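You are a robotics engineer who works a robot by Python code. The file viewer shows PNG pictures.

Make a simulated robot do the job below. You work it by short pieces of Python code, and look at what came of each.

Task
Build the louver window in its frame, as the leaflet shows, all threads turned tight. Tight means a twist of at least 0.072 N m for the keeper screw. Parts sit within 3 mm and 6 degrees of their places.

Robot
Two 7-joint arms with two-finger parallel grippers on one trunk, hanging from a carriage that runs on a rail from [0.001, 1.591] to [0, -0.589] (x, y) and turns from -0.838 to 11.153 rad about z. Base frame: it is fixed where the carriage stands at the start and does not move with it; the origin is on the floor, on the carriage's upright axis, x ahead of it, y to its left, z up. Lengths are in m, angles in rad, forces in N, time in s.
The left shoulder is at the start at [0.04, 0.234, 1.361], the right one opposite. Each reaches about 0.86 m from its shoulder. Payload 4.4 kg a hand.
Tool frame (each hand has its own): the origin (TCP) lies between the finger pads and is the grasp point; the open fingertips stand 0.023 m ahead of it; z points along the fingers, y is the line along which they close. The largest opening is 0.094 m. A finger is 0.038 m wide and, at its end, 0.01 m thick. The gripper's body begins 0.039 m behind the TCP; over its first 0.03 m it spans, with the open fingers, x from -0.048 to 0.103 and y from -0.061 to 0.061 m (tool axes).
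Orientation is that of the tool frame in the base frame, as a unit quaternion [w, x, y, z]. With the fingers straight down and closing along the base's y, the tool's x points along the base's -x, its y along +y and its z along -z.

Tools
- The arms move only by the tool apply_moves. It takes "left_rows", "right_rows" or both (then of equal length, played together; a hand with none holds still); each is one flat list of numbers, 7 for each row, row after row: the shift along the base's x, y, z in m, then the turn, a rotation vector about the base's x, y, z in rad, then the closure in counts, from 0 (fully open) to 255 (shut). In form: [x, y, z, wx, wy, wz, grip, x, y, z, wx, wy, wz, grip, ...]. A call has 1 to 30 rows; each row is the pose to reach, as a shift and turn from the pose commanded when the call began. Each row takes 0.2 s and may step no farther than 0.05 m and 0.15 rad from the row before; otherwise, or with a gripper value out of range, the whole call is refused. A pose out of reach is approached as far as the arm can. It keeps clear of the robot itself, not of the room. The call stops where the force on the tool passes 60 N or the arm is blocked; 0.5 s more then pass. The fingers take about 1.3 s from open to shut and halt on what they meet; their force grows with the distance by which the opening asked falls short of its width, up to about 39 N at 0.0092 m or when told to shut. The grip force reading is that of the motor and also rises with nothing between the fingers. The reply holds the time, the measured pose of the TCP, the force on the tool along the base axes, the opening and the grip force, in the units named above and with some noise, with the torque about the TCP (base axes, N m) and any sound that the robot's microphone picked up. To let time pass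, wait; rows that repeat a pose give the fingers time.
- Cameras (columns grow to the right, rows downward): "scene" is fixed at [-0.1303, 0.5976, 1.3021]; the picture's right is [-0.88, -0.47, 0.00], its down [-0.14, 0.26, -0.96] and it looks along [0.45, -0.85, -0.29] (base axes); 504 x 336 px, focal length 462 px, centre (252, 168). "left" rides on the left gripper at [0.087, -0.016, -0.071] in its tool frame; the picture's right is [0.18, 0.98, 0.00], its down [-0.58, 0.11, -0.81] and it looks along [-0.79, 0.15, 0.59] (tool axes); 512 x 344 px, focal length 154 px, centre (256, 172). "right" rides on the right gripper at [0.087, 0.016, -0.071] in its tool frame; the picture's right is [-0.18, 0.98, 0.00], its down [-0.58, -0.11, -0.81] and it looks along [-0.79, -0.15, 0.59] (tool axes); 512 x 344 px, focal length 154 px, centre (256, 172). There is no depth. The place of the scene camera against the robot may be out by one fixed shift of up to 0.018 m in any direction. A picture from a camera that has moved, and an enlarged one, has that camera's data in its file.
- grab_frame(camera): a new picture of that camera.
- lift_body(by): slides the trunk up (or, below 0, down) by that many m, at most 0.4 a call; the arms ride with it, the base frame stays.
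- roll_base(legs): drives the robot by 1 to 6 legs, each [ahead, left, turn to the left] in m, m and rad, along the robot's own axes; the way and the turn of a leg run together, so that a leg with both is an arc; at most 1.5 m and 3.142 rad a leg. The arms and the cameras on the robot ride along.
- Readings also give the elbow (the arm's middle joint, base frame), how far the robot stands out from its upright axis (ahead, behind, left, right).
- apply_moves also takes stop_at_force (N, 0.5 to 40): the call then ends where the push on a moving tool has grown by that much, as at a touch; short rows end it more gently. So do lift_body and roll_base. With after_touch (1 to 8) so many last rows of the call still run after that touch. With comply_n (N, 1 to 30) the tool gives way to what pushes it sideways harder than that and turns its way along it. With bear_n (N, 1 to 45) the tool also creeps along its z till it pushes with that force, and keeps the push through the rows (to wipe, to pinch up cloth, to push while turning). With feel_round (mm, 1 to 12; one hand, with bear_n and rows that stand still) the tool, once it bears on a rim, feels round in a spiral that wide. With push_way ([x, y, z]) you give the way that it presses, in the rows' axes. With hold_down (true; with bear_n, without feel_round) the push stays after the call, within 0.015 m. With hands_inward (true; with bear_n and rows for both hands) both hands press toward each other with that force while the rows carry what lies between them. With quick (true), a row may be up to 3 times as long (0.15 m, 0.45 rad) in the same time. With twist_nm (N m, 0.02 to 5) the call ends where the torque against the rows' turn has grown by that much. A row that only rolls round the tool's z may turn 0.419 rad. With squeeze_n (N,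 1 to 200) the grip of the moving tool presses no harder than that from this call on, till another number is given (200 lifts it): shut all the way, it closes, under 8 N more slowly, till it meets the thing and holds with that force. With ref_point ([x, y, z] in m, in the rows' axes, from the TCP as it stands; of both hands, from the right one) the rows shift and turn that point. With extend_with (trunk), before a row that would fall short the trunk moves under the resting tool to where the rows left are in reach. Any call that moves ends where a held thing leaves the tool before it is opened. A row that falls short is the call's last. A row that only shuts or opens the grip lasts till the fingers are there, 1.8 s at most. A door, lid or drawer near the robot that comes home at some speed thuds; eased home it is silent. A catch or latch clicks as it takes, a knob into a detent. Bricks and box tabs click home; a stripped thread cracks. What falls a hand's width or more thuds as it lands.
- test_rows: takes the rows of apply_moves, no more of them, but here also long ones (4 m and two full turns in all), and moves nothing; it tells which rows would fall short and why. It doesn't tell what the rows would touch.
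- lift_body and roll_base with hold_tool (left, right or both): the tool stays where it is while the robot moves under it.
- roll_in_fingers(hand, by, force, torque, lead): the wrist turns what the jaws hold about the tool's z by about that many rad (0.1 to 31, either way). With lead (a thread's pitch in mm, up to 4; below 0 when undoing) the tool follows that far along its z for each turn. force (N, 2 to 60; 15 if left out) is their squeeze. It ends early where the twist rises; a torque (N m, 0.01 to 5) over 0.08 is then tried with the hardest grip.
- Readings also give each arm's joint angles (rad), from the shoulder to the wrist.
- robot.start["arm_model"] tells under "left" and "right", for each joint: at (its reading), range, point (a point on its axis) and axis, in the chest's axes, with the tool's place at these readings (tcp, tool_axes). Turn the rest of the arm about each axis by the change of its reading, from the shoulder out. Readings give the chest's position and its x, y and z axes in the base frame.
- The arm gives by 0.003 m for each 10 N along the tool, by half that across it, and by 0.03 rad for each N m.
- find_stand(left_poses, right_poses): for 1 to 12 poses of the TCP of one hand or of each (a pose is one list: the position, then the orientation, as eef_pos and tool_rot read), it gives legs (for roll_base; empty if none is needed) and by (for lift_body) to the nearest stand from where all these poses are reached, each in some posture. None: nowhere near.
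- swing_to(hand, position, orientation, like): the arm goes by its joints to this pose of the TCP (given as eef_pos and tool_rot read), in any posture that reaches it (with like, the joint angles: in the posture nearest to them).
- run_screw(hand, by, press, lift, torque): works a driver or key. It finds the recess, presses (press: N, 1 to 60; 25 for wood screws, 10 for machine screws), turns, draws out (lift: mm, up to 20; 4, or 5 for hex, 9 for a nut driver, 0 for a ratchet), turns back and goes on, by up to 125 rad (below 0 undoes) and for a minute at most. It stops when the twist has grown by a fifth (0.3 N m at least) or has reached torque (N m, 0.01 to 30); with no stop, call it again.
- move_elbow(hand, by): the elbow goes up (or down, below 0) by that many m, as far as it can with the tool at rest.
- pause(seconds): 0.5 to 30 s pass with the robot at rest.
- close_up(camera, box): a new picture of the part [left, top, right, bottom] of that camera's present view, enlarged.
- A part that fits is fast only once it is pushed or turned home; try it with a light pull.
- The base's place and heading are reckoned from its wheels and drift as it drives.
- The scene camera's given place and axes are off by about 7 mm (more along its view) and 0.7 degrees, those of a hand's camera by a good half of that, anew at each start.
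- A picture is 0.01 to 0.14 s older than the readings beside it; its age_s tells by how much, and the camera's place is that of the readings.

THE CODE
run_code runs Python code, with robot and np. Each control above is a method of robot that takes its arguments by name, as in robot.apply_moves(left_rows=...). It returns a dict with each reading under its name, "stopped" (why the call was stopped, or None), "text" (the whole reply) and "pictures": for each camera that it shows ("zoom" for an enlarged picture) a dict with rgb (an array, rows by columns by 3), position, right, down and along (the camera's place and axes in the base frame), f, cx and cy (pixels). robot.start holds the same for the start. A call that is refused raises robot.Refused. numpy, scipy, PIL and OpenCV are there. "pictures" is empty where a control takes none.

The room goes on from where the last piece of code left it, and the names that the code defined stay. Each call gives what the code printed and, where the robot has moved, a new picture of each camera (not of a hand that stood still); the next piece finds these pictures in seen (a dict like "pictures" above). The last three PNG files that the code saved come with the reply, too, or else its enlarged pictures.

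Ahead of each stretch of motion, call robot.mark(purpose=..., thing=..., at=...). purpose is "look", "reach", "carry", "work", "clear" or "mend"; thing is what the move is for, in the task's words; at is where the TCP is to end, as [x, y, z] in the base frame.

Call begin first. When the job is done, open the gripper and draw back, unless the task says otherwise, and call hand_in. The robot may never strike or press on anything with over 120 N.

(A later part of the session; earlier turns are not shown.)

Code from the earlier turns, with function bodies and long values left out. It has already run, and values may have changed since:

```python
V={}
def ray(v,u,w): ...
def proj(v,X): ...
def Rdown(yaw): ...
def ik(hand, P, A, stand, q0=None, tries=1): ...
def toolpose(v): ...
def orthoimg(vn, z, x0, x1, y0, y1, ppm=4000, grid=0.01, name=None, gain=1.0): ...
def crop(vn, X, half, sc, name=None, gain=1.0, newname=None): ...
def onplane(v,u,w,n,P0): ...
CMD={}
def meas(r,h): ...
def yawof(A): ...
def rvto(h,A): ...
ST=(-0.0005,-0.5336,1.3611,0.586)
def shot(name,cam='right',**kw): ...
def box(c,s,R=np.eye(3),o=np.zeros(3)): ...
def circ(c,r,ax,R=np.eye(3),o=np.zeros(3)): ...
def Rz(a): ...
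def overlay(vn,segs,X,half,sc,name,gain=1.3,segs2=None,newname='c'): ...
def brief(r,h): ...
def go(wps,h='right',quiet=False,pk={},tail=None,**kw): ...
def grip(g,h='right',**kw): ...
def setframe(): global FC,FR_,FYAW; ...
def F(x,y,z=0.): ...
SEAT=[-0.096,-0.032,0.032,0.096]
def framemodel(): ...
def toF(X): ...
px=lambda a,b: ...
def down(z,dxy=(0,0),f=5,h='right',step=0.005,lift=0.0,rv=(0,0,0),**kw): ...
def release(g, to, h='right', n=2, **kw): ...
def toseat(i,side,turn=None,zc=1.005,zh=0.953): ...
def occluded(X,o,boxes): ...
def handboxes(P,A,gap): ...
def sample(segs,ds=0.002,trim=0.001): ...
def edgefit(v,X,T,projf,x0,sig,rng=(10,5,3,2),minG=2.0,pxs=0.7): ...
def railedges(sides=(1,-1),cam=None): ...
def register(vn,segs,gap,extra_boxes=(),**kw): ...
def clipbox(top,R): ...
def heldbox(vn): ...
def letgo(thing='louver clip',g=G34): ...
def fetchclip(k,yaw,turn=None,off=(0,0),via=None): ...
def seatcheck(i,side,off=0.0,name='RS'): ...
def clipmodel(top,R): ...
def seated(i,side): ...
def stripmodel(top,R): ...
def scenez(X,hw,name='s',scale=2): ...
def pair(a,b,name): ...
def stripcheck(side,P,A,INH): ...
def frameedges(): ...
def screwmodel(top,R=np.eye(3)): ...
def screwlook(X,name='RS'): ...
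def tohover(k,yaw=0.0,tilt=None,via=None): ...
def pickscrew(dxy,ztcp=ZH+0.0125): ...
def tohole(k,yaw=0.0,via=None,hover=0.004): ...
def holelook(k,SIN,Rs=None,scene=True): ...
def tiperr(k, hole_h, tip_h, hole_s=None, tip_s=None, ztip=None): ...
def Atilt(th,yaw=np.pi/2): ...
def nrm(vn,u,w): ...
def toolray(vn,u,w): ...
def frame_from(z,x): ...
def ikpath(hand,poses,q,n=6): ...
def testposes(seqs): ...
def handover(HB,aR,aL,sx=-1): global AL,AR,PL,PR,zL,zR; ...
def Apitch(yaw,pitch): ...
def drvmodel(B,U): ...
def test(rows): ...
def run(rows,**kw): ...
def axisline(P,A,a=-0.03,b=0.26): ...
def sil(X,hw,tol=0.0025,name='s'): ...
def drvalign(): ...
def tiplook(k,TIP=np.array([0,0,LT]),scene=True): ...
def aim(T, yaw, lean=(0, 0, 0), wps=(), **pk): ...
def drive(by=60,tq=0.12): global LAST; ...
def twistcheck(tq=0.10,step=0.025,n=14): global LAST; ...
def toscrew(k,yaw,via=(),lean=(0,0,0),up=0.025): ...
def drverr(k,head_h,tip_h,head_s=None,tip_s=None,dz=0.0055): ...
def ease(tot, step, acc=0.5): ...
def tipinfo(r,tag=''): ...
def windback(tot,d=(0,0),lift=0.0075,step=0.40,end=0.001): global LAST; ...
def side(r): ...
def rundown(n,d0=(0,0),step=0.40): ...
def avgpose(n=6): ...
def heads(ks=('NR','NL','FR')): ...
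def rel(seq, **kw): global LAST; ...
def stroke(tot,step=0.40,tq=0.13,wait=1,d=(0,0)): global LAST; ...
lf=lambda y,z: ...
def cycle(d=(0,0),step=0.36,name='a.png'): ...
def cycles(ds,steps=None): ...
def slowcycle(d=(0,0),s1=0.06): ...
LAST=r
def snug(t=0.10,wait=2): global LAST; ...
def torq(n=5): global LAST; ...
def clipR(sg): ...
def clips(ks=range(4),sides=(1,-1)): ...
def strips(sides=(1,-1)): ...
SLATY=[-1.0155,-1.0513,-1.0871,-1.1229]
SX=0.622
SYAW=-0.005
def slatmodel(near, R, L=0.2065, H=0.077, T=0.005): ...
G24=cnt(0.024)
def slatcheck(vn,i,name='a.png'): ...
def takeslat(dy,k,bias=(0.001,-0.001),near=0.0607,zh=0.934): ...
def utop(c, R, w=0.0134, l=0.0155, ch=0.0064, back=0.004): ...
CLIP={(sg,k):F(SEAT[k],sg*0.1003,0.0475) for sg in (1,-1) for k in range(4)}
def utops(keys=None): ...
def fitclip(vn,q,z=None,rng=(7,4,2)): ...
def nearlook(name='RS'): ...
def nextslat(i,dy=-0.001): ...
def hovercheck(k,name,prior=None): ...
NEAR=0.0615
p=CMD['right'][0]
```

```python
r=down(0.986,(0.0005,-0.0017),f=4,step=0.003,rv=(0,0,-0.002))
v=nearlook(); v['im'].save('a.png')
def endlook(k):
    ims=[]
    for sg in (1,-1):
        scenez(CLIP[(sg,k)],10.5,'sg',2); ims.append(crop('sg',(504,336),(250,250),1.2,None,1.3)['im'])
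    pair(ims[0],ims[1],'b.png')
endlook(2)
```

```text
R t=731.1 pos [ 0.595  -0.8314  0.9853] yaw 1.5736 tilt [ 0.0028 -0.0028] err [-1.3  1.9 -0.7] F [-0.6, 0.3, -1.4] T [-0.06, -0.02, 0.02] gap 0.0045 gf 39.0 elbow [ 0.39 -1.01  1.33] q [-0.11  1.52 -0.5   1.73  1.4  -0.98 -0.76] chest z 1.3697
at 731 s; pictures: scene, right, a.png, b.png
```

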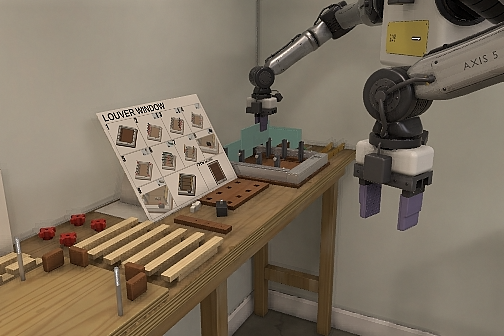

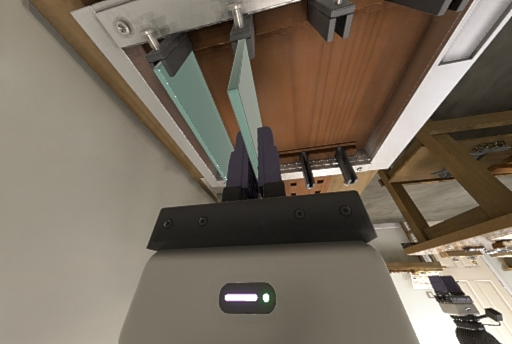

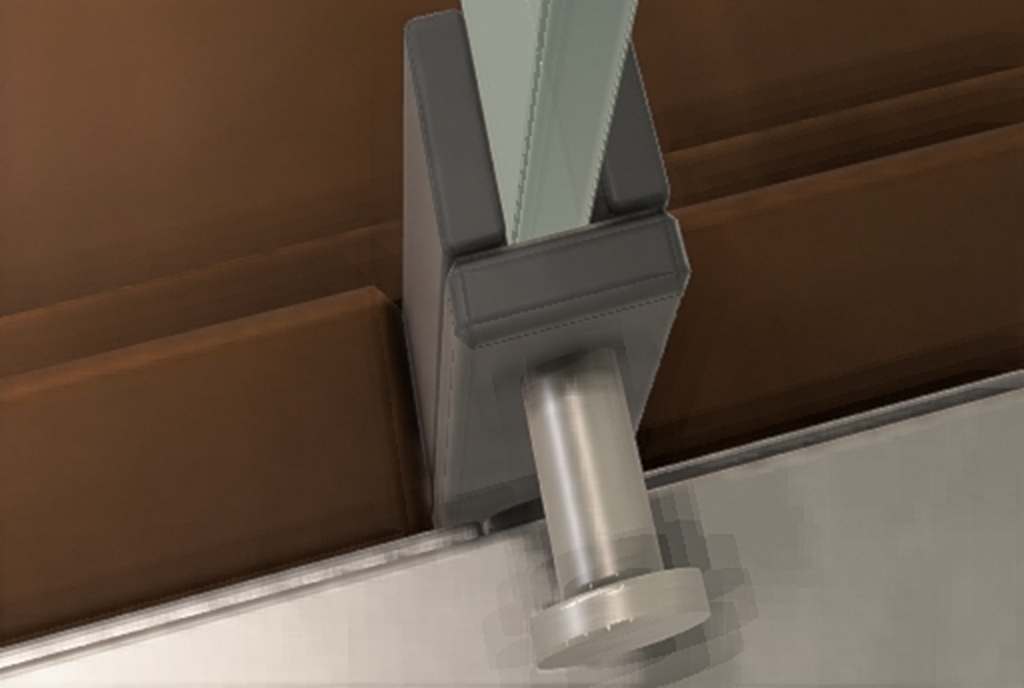

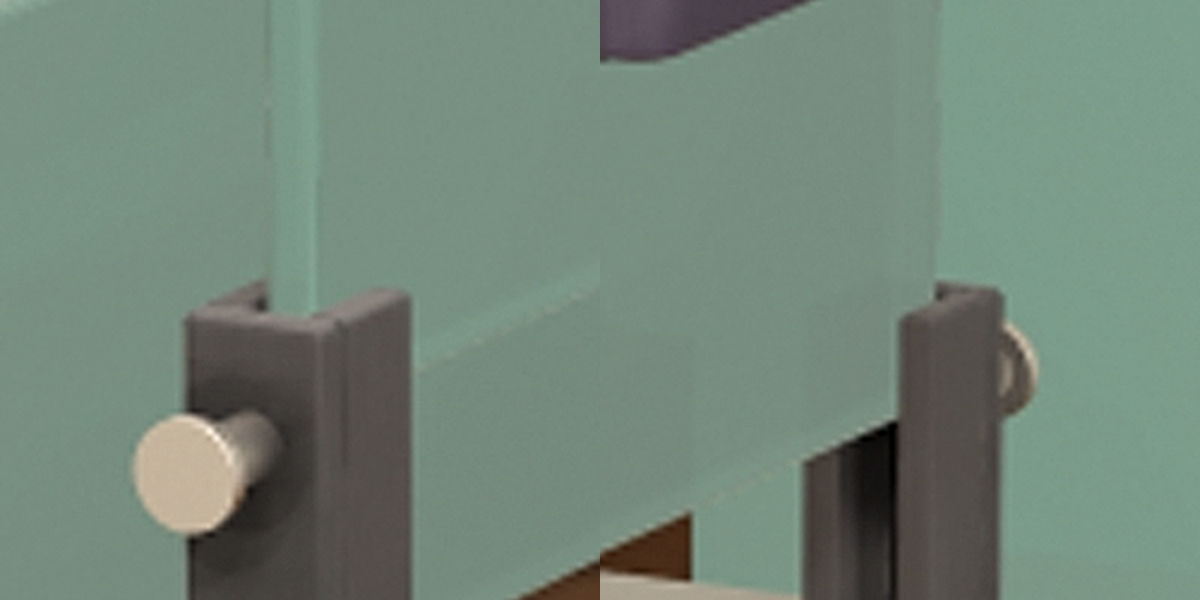

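```python
r=down(0.919,(0.0003,0),f=6,step=0.005,rv=(0,0,-0.002))
assert meas(r,'right')[0][2]<0.929
r=nextslat(2,-0.003)
scenez(F(0.03,0,0.02),45,'sg',2); V['sg']['im'].save('b.png')
```

```text
R t=734.7 pos [ 0.5975 -0.8312  0.9247] yaw 1.5736 tilt [ 0.     -0.0028] err [0.9 2.1 0. ] F [0.1, 0.5, 0.8] T [-0.13, 0.0, 0.01] gap 0.0045 gf 39.3 elbow [ 0.38 -0.99  1.26] q [-0.08  1.34 -0.49  1.61  1.27 -1.02 -0.82] chest z 1.3688
   > stopped in row 15 (right hand): the force on the tool changed by as much as was asked; the commanded pose now lies on the row's line, as far along as the tool got
R t=739.8 pos [ 0.6218 -1.0889  0.9109] yaw -0.0020 tilt [-0.002  0.006] err [-0.2  1.2 -1.1] F [0.3, 0.2, -0.2] T [0.0, 0.03, 0.01] gap 0.0242 gf 0.2 elbow [ 0.38 -1.    1.27] q [-0.08  1.37 -0.69  0.83  1.98 -0.88 -0.23] chest z 1.3688
RG tool [ 0.6211 -1.0889  0.9133] yaw -0.0014 tilt [-0.002  0.008] err [-0.9  1.2  1.3]
at 740 s; pictures: scene, right, a.png, b.png
```

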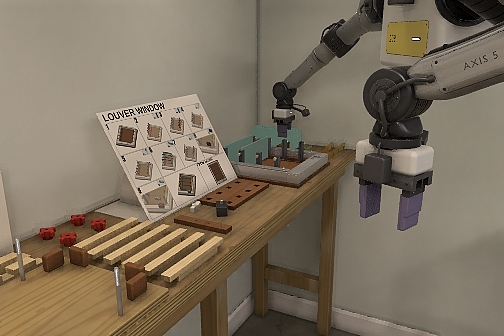

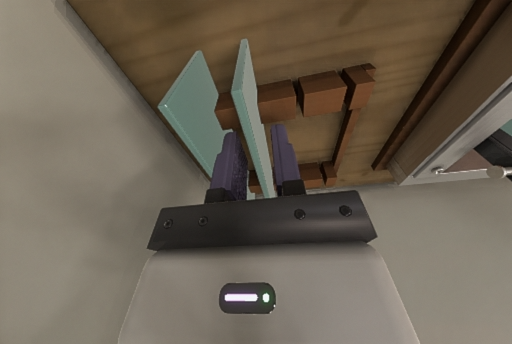

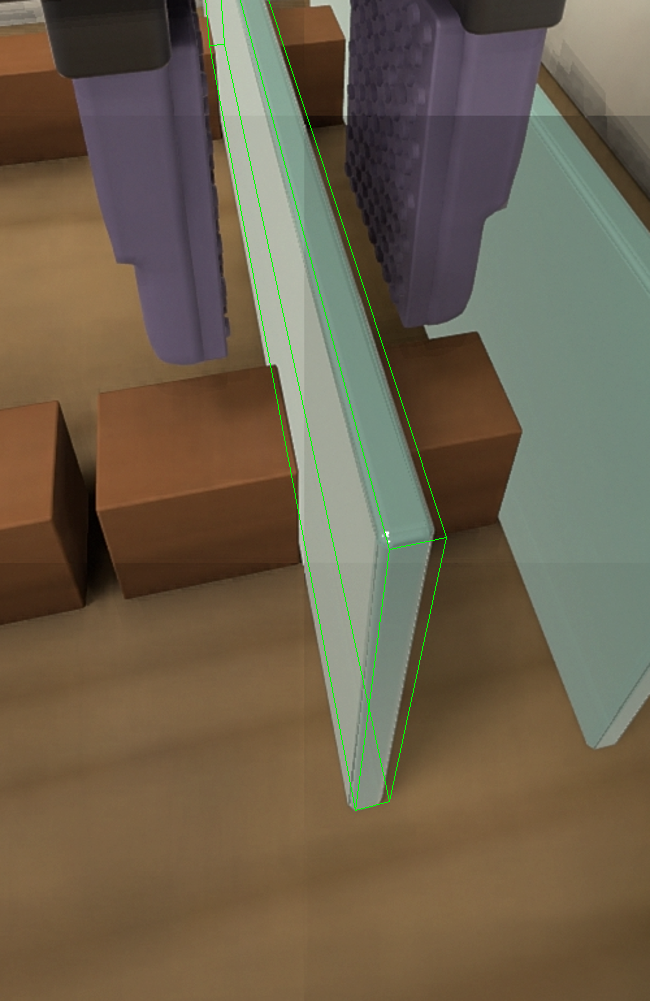

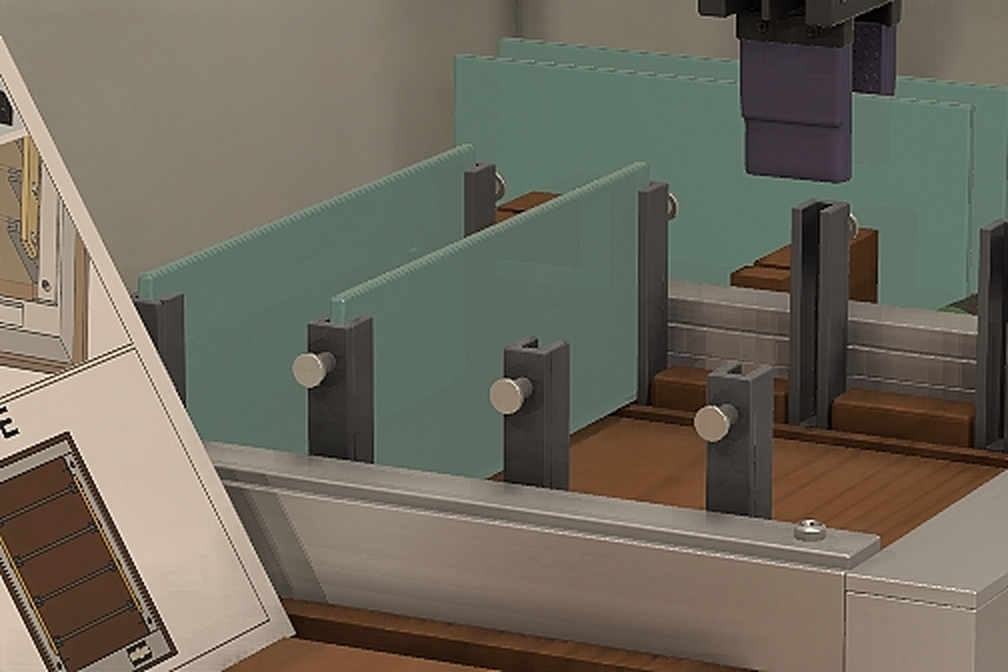

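```python
r=takeslat(0.0008,1,bias=(0.0,-0.0016),zh=0.933)
hovercheck(1,'R28')
```

```text
R t=741.1 pos [ 0.6211 -1.0872  0.9123] yaw -0.0020 tilt [-0.002  0.004] err [-0.9  2.1  0.3] F [-0.3, 0.6, 0.1] T [0.0, -0.04, 0.02] gap 0.0047 gf 33.2 elbow [ 0.38 -1.    1.27] q [-0.08  1.37 -0.69  0.84  1.98 -0.88 -0.23] chest z 1.3688
R t=745.6 pos [ 0.5319 -0.8307  1.0054] yaw 1.5680 tilt [0.     0.0028] err [0.1 1.7 1.9] F [-0.9, 0.4, -1.6] T [-0.03, 0.02, 0.0] gap 0.0047 gf 32.4 elbow [ 0.43 -0.95  1.45] q [-0.59  1.92 -0.42  1.97  1.45 -0.51 -0.48] chest z 1.3702
R28 tool [ 0.532  -0.83    1.0028] yaw 1.5709 tilt [-0.0012  0.0015] err [ 0.2  2.4 -0.7]
(1, 0) [ 0.46 -1.46] n=97/97 med|e|=0.26px inl=0.98
(-1, 0) [0.98 1.22] n=70/97 med|e|=0.17px inl=0.89
(-1, 2) [ 1.02 -0.8 ] n=91/97 med|e|=0.49px inl=0.85
(-1, 3) [ 0.36 -0.6 ] n=87/97 med|e|=0.41px inl=0.82
target [1.37 0.17] n=75/97 med|e|=0.16px inl=0.67
near end - channel: x -1.28  room at back 0.54
far end - channel: x -0.98  room at back -0.57 heights 0.9333 0.9331
at 746 s; pictures: scene, right, a.png, b.png
```

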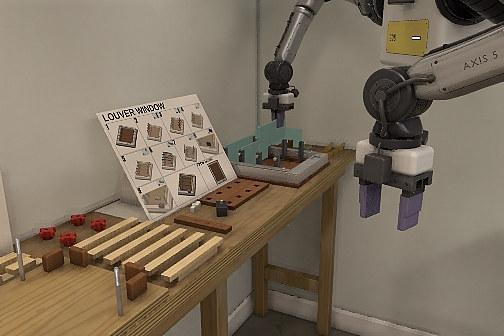

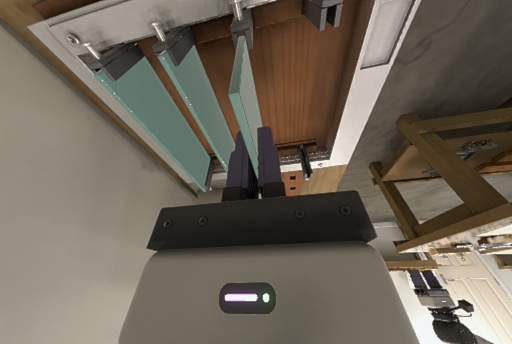

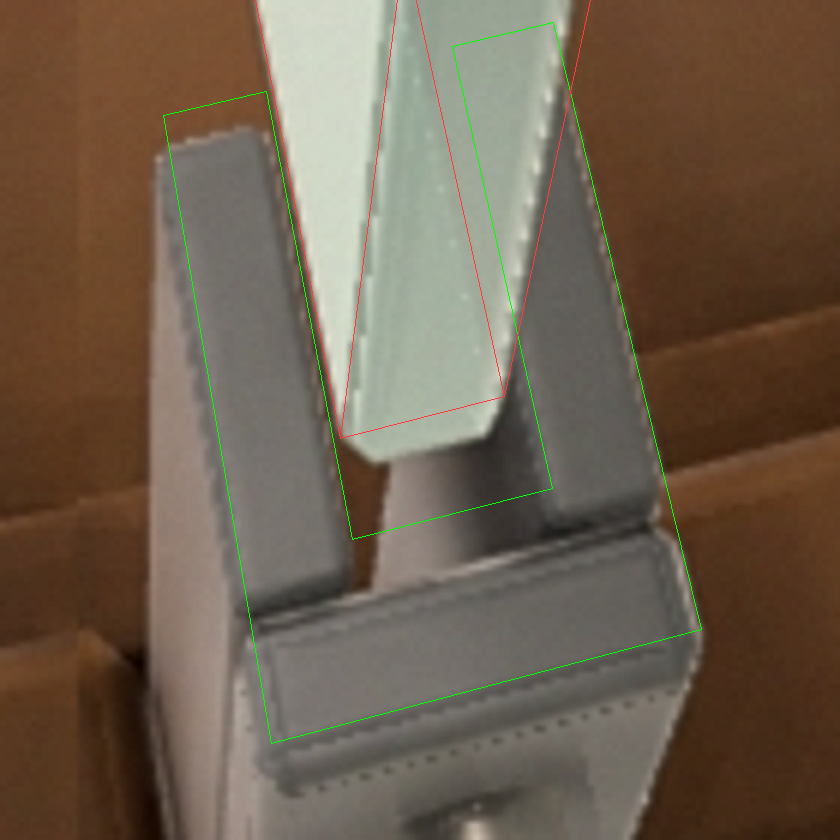

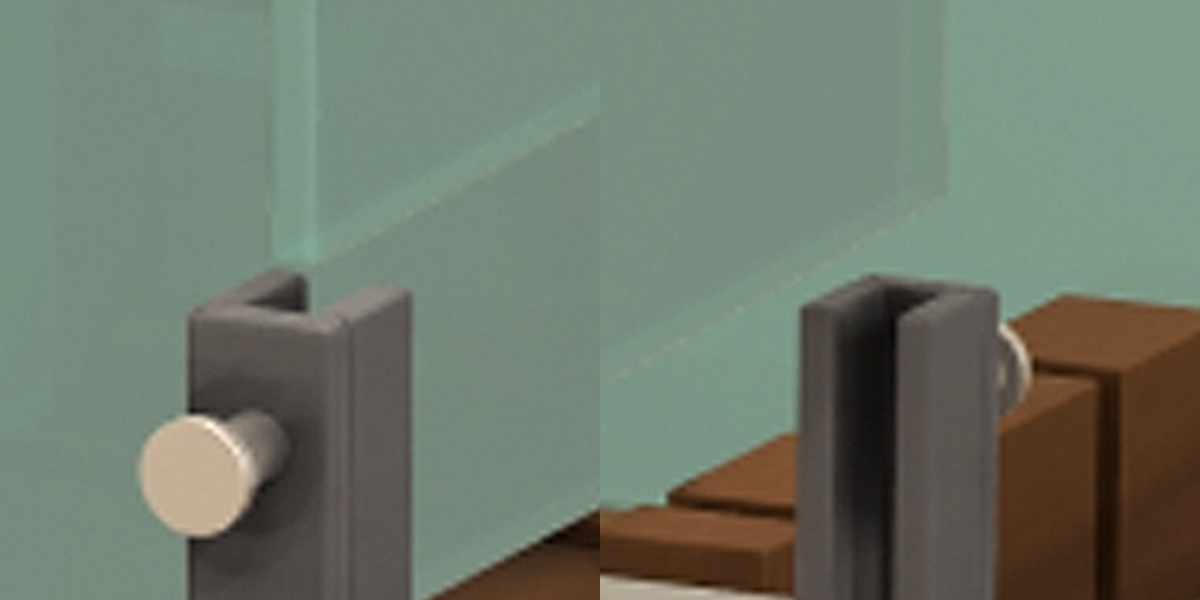

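```python
p=CMD['right'][0]
r=go([(p+[0.0012,-0.0009,-0.002],np.array([0.021,0,0]),None)],pk=dict(vmax=0.005,acc=0.003),squeeze_n=39)
hovercheck(1,'R29')
```

```text
R t=746.2 pos [ 0.5331 -0.8308  1.0021] yaw 1.5680 tilt [ 0.017  -0.0057] err [0.1 2.5 0.6] F [0.6, -0.6, -0.8] T [-0.08, -0.03, 0.01] gap 0.0047 gf 33.3 elbow [ 0.43 -0.96  1.45] q [-0.58  1.91 -0.44  1.96  1.46 -0.49 -0.5 ] chest z 1.3702
R29 tool [ 0.5335 -0.8314  1.0023] yaw 1.5696 tilt [ 0.0165 -0.0051] err [0.5 2.  0.8]
(1, 0) [0.06 0.01] n=94/97 med|e|=0.26px inl=0.97
(-1, 0) [0.56 0.84] n=68/97 med|e|=0.30px inl=0.82
(-1, 2) [ 1.68 -0.57] n=87/97 med|e|=0.27px inl=0.86
(-1, 3) [ 1.53 -1.09] n=84/97 med|e|=0.42px inl=0.86
target [ 1.47 -0.25] n=75/97 med|e|=0.42px inl=0.71
near end - channel: x 0.48  room at back 0.81
far end - channel: x 1.53  room at back 1.07 heights 0.9318 0.9352
at 746 s; pictures: scene, a.png, b.png
```

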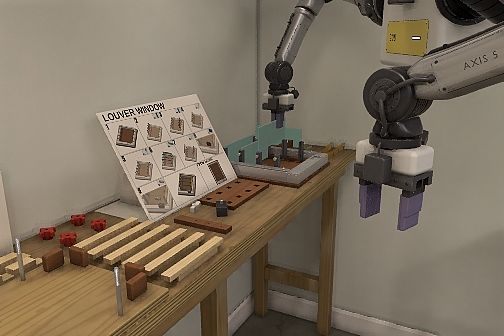

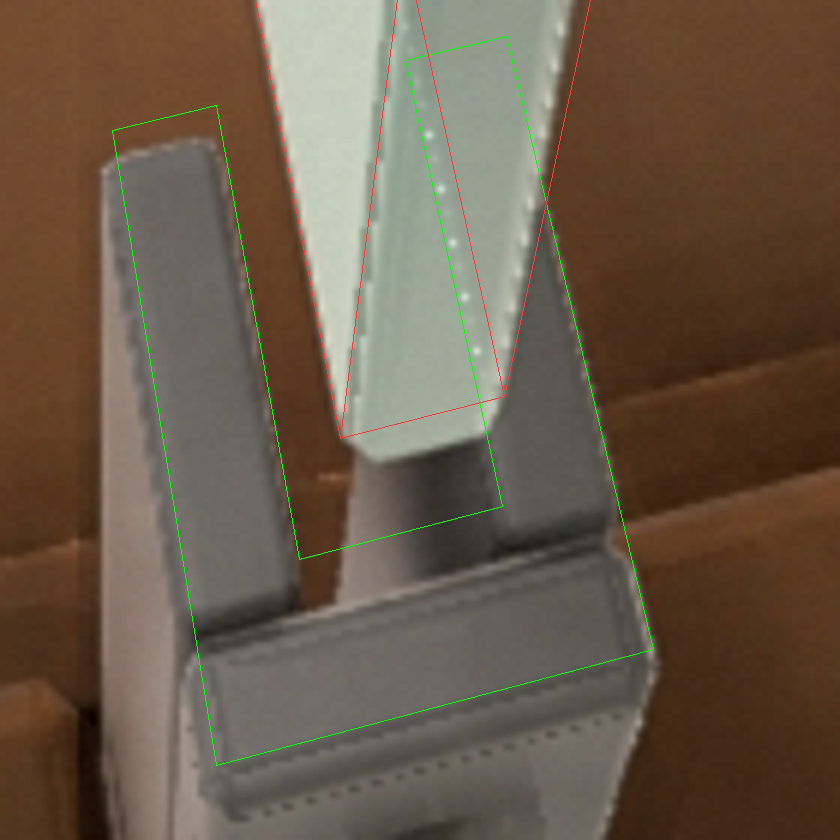

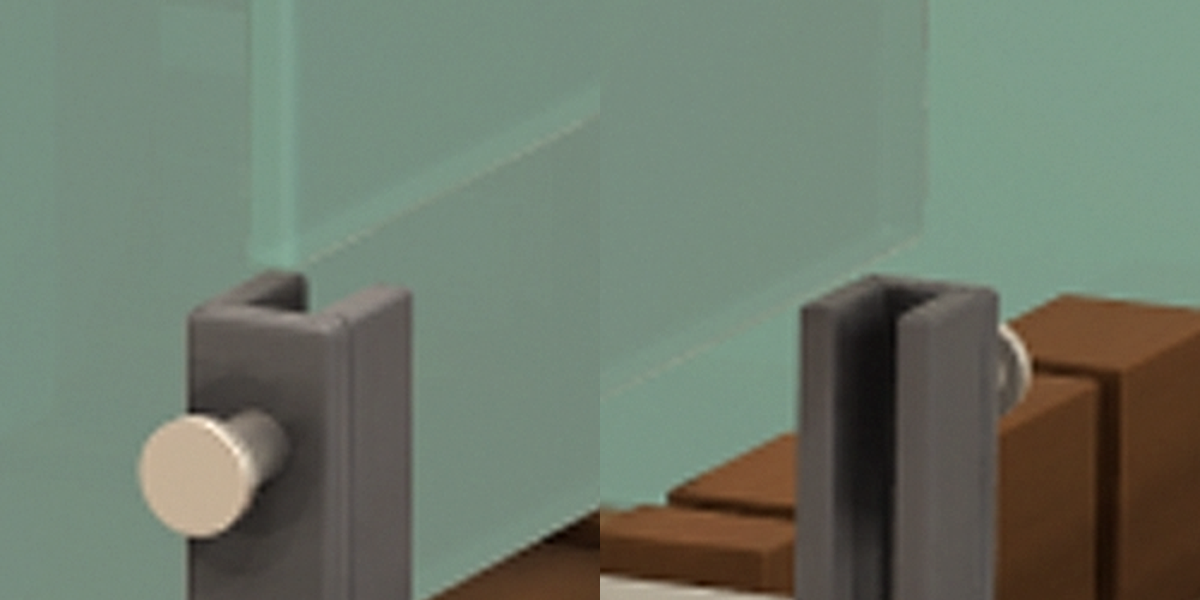

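```python
r=down(0.988,(-0.0009,0),f=4,step=0.003,rv=(0,0,0.003))
v=nearlook(); v['im'].save('a.png'); endlook(1)
```

```text
R t=747.8 pos [ 0.5308 -0.8313  0.9881] yaw 1.5709 tilt [ 0.0184 -0.0071] err [-1.3  2.   0.1] F [0.7, 0.2, -0.4] T [-0.04, -0.05, 0.03] gap 0.0047 gf 32.3 elbow [ 0.43 -0.96  1.43] q [-0.62  1.86 -0.38  1.94  1.41 -0.52 -0.48] chest z 1.3702
at 748 s; pictures: scene, right, a.png, b.png
```

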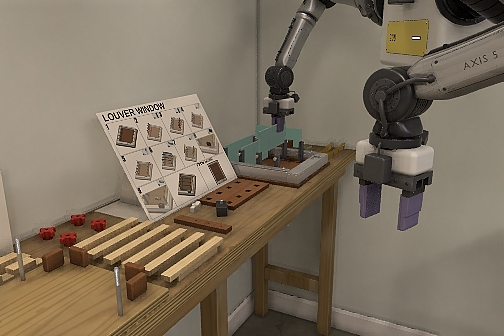

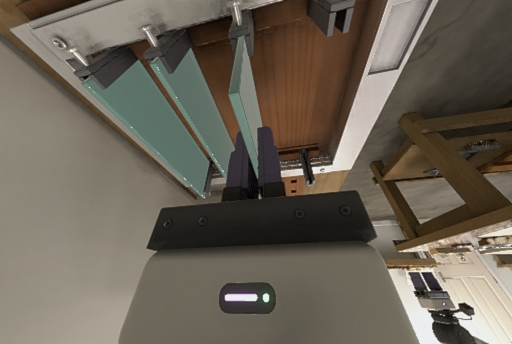

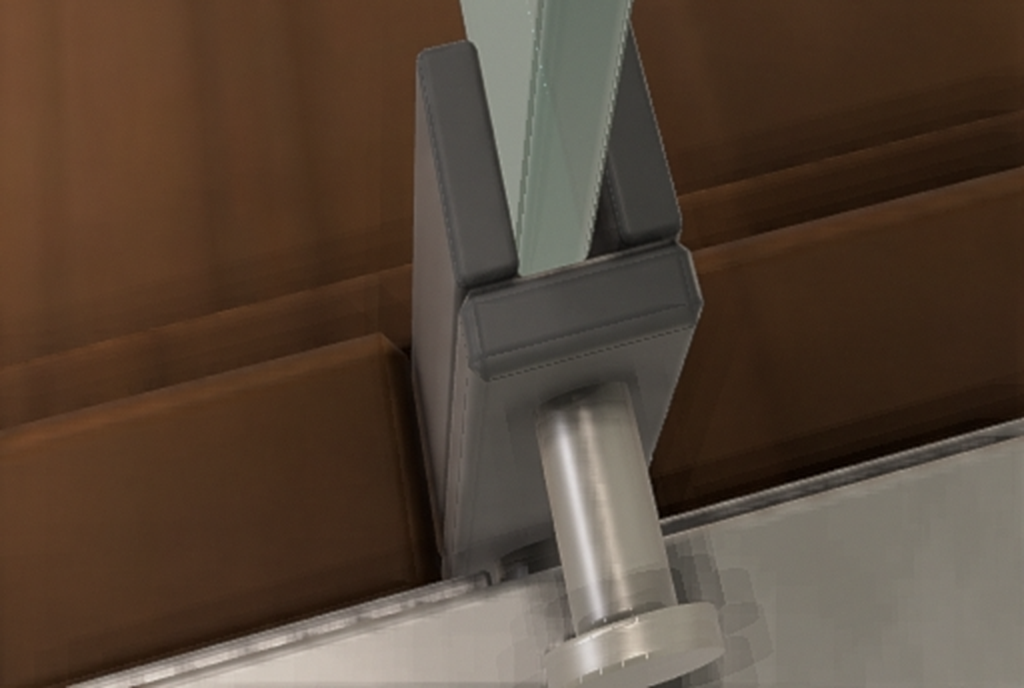

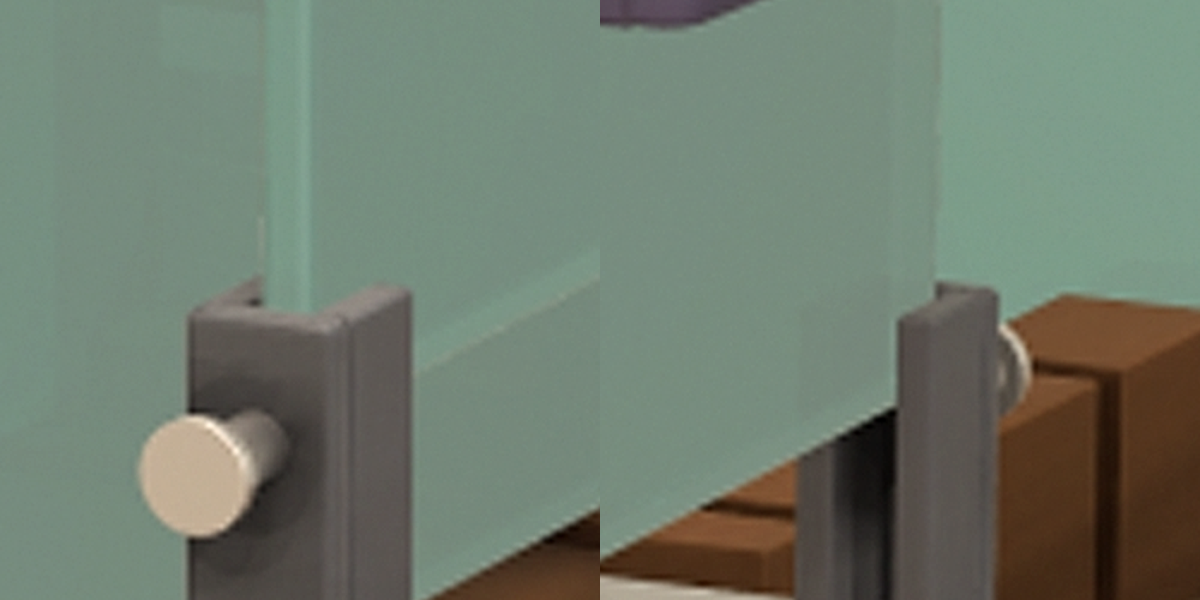

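```python
r=down(0.920,(0.0002,0),f=6,step=0.005)
orthoimg('R23',0.8405,0.50,0.82,-1.24,-1.0,ppm=3000,name='a.png',gain=1.3)
```

```text
R t=751.8 pos [ 0.5328 -0.8311  0.9268] yaw 1.5709 tilt [ 0.0255 -0.0057] err [ 0.5  2.2 -0. ] F [-0.8, -0.4, -0.2] T [-0.03, 0.0, -0.01] gap 0.0047 gf 32.8 elbow [ 0.37 -1.01  1.3 ] q [-0.49  1.44 -0.27  1.81  1.22 -0.86 -0.64] chest z 1.371
   > stopped in row 15 (right hand): the force on the tool changed by as much as was asked; the commanded pose now lies on the row's line, as far along as the tool got
at 752 s; pictures: scene, right, a.png
```

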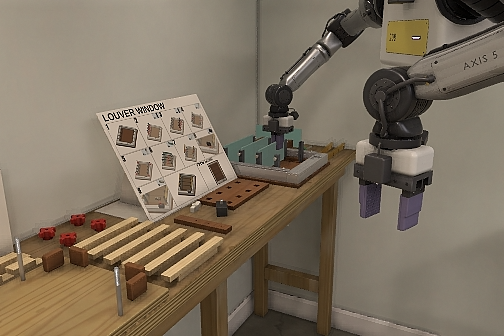

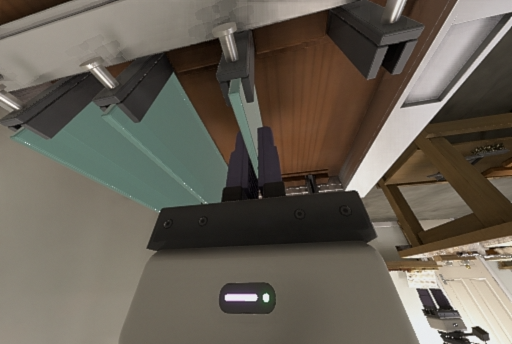

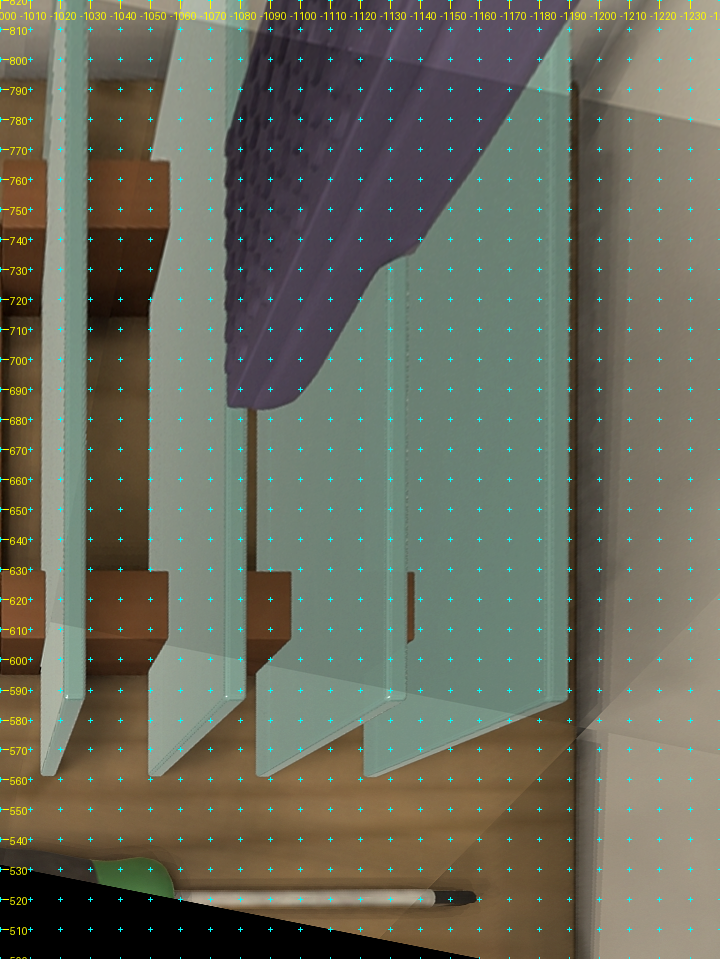

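```python
v=scenez(np.array([0.797,-1.2,1.15]),30,'sg',1); v['im'].save('a.png')
g=np.asarray(v['im']).astype(float).mean((0,2)); print(np.argmin(g[150:350])+150)
u=np.argmin(g[150:350])+150
print(onplane('sg',u,168,[1,0,0],[0.797,0,0]))
crop('R23',(1270,260),(120,110),3,'b.png',1.8,'cb')
e,q,pts=ik('right',np.array([SX,-1.125,0.912]),Rdown(SYAW),ST,q0=[-0.08,1.37,-0.69,0.84,1.98,-0.88,-0.23]); print(e,q,pts.round(3))
```

```text
248
[ 0.797  -1.1954  1.1503]
8.990268714112741e-06 [-0.0212  1.3158 -0.6611  0.6367  1.9975 -0.9692 -0.3918] [[ 0.122 -0.646  1.361]
 [ 0.162 -0.707  1.361]
 [ 0.222 -0.798  1.333]
 [ 0.379 -0.992  1.248]
 [ 0.454 -1.055  1.199]
 [ 0.622 -1.125  1.074]
 [ 0.622 -1.125  1.019]]
at 752 s; pictures: a.png, b.png
```

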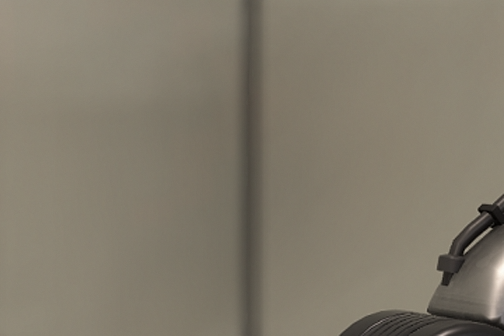

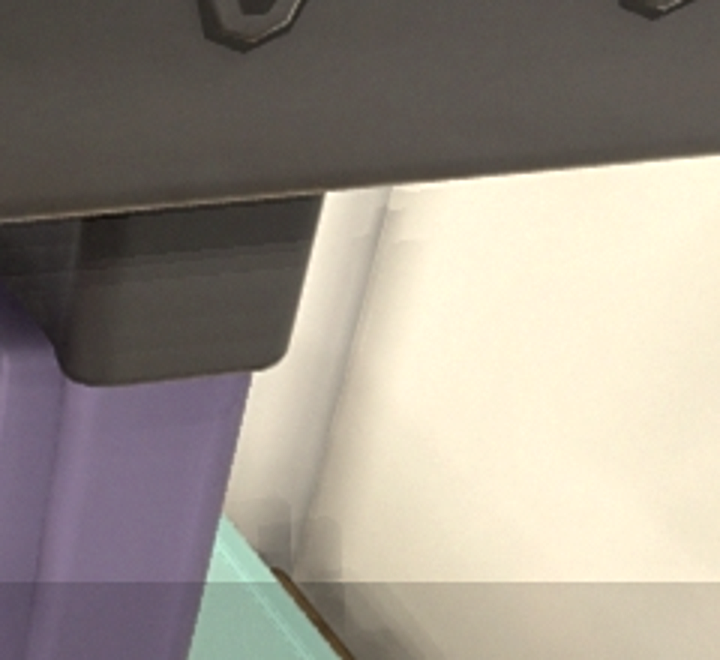

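```python
o1,d1=ray('sg',251,168); o2,d2=ray('cb',345,365)
t=np.linalg.solve(np.array([d1[:2],-d2[:2]]).T,(o2-o1)[:2]); print(o1+d1*t[0],o2+d2*t[1])
P,A=meas(LAST,'right'); v=scenez(P+[0,0,0.15],45,'sg',2)
W=P+[0,0,0.162]
overlay('sg',circ(W,0.058,2)+circ(P+[0,0,0.10],0.058,2),(504,336),(500,330),1,'a.png',1.4)
```

```text
[ 0.797  -1.1987  1.1501] [ 0.797  -1.1987  0.8861]
at 752 s; pictures: a.png
```

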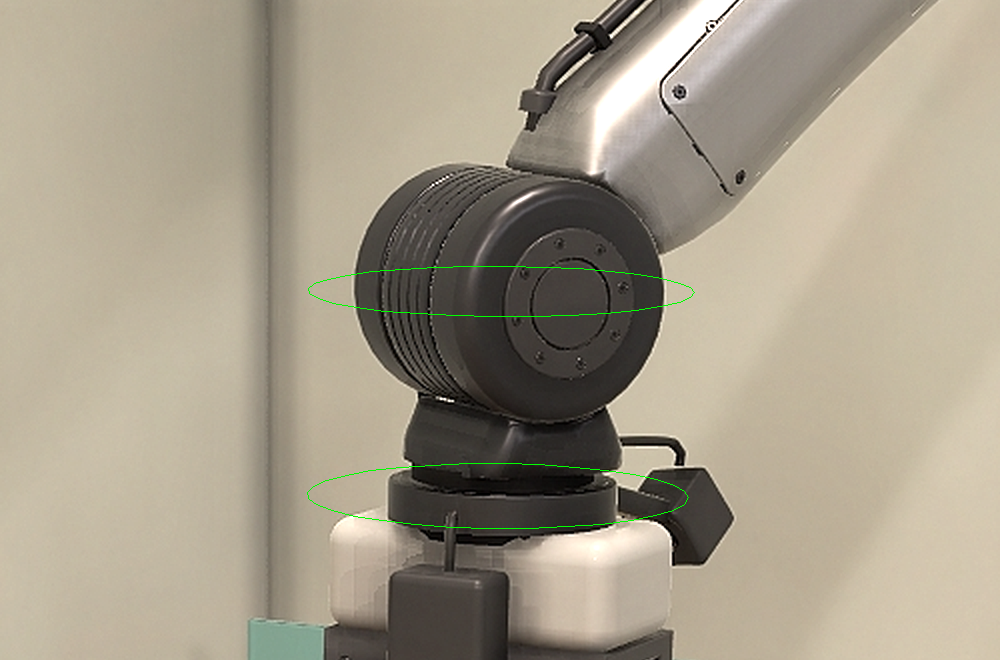

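```python
r=nextslat(3,-0.002)
scenez(F(-0.02,0,0.02),45,'sg',2); V['sg']['im'].save('b.png')
```

```text
R t=756.6 pos [ 0.6205 -1.1217  0.9126] yaw -0.0040 tilt [-0.002  0.   ] err [-1.5  3.2  0.6] F [-0.1, 0.5, 1.0] T [-0.02, 0.05, -0.03] gap 0.0238 gf 0.0 elbow [ 0.38 -0.99  1.25] q [ 0.01  1.29 -0.7   0.61  2.   -0.96 -0.4 ] chest z 1.3711
RG tool [ 0.6219 -1.1228  0.9106] yaw -0.0047 tilt [-0.0019 -0.0013] err [-0.1  2.1 -1.4]
at 757 s; pictures: scene, right, a.png, b.png
```

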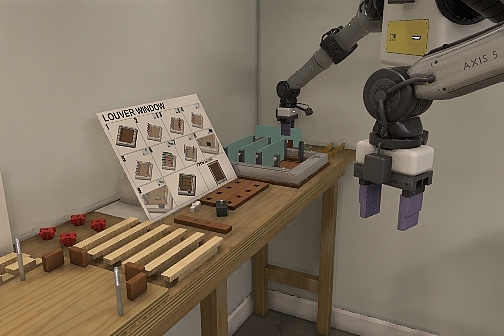

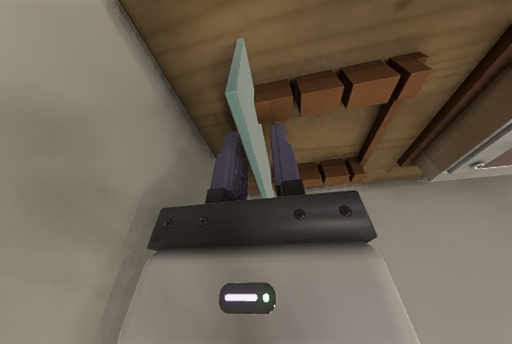

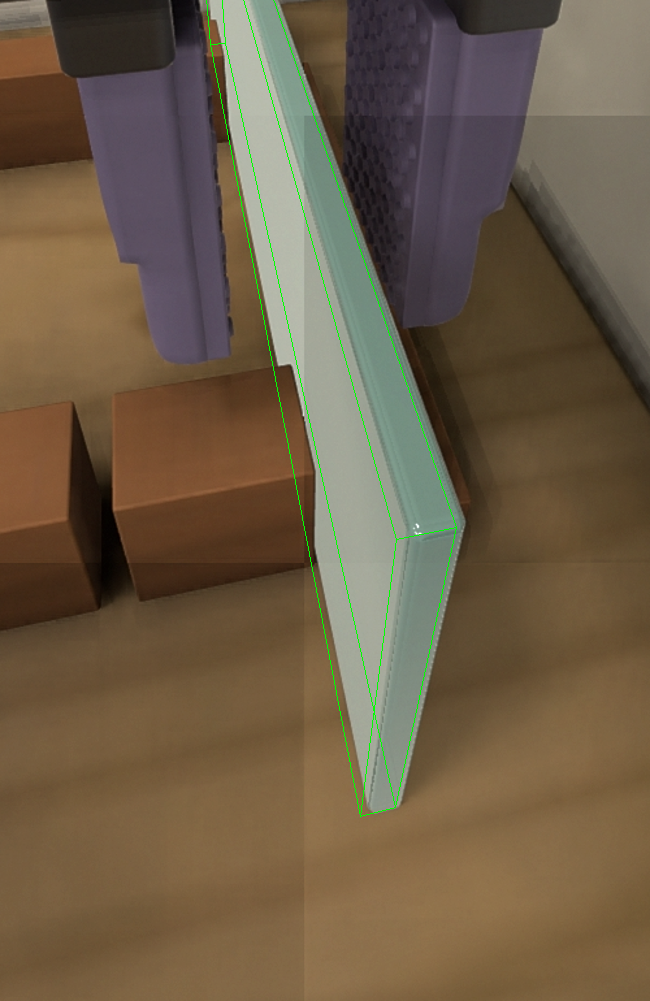

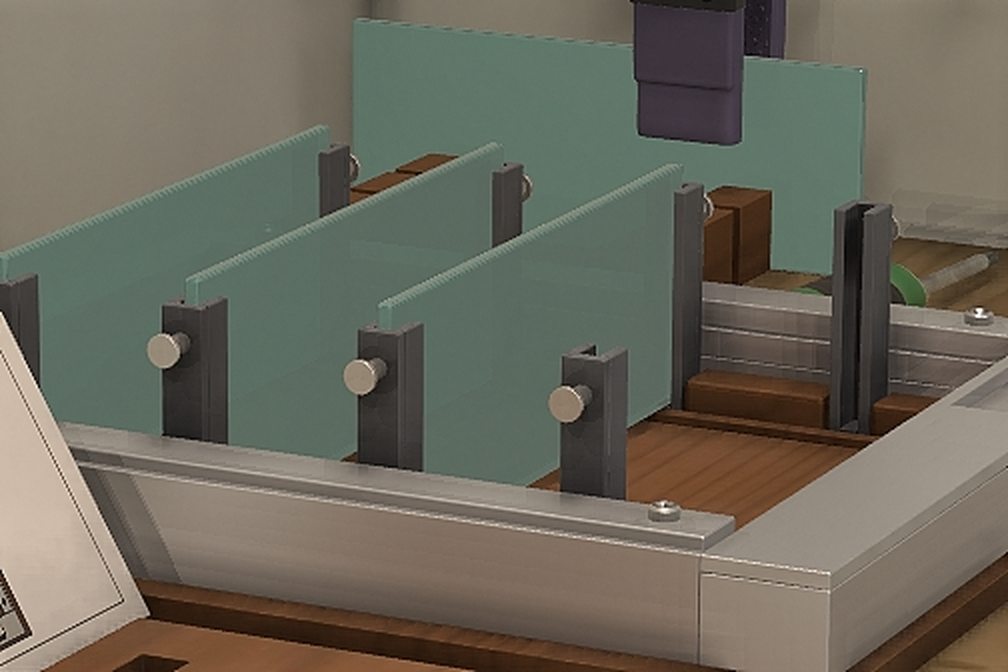

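```python
def takeslat(dy,k,bias=(0.001,-0.001),near=0.0607,zh=0.934):
    r=run({'right':np.array([[0,dy,0,0,0,0,G24],[0,dy,0,0,0,0,255]])},squeeze_n=200)
    assert 0.002<r['right_finger_gap']<0.007
    p=CMD['right'][0]; dz=p[2]-0.8405-0.001
    H=F(SEAT[k],-0.1033+near); H[:2]+=bias; H[2]=zh+dz
    robot.mark(purpose='carry',thing='glass slat',at=[H[0],H[1],0.852+dz])
    return go([(p+[0,0,0.045],None,None),(np.r_[p[:2],0.947+dz],None,None),(H+[0,0,0.015],rvto('right',Rdown(np.pi/2+FYAW)),None),(H,None,None)],pk=dict(blend=[0.005,0.025,0.012],vmax=0.035,wmax=0.12,acc=0.008,vend=0.005))
r=takeslat(-0.0005,0,bias=(0.0006,-0.0006),zh=0.9335)
hovercheck(0,'R30')
```

```text
R t=757.4 pos [ 0.6217 -1.1237  0.9099] yaw -0.0040 tilt [-0.002  0.   ] err [-0.3  1.7 -2.1] F [0.3, 0.1, 0.8] T [0.01, 0.02, 0.01] gap 0.0047 gf 38.8 elbow [ 0.38 -0.99  1.25] q [ 0.03  1.28 -0.7   0.59  1.99 -0.97 -0.41] chest z 1.3711
R t=762.0 pos [ 0.469  -0.8285  1.0043] yaw 1.5651 tilt [-0.0043 -0.0071] err [0.6 2.7 0.3] F [1.0, 0.3, -0.5] T [-0.04, 0.01, 0.01] gap 0.0044 gf 39.2 elbow [ 0.52 -0.77  1.48] q [-1.08  2.47 -0.56  2.16  2.31  0.3  -1.  ] chest z 1.3718
R30 tool [ 0.4688 -0.8304  1.004 ] yaw 1.5643 tilt [-0.003  -0.0035] err [0.4 0.8 0. ]
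(-1, 1) [ 1.83 -0.36] n=76/97 med|e|=0.33px inl=0.83
(-1, 2) [-1.08 -0.79] n=45/97 med|e|=0.42px inl=0.69
(-1, 3) [ 2.44 -1.62] n=76/97 med|e|=0.56px inl=0.80
target [ 1.34 -1.1 ] n=77/97 med|e|=0.39px inl=0.83
near end - channel: x -0.50  room at back 1.06
far end - channel: x 0.52  room at back 1.72 heights 0.9347 0.9341
at 762 s; pictures: scene, right, a.png, b.png
```

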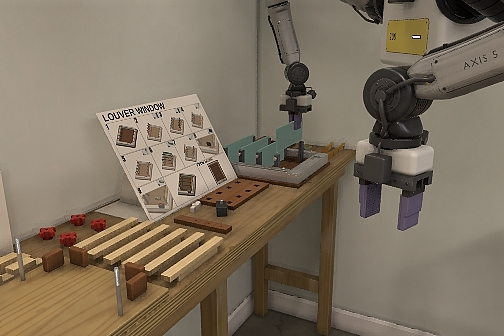

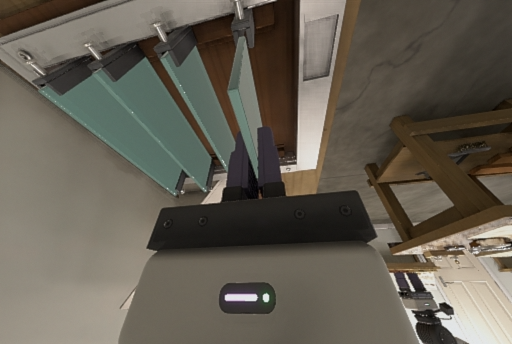

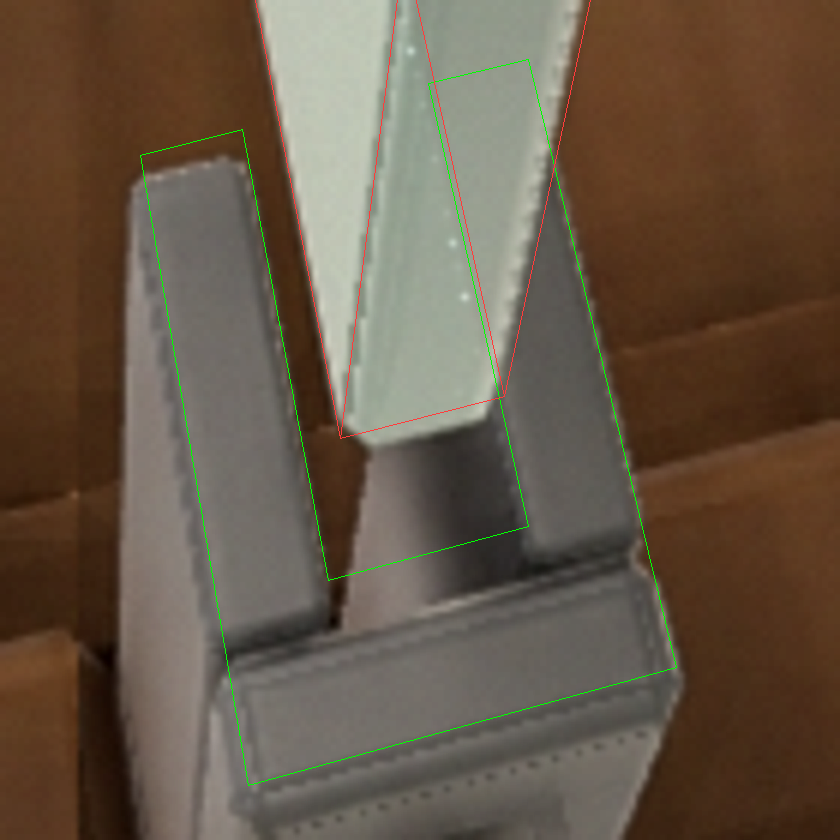

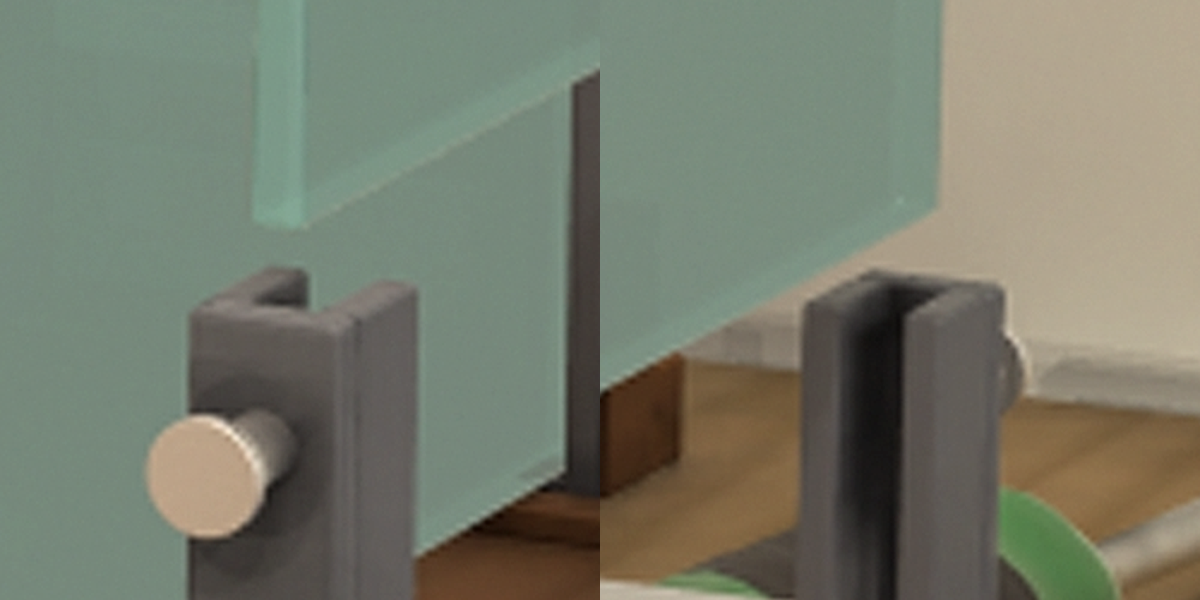

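```python
r=down(0.987,(0,0),f=4,step=0.003,rv=(0,0,0.004))
v=nearlook(); v['im'].save('a.png'); endlook(0)
```

```text
R t=763.9 pos [ 0.4691 -0.829   0.9848] yaw 1.5736 tilt [-0.0057 -0.0028] err [ 0.7  2.2 -2.2] F [-0.1, -0.4, -1.4] T [-0.02, 0.02, -0.02] gap 0.0044 gf 39.4 elbow [ 0.52 -0.78  1.47] q [-1.11  2.42 -0.51  2.13  2.46  0.28 -1.16] chest z 1.3706
at 764 s; pictures: scene, right, a.png, b.png
```

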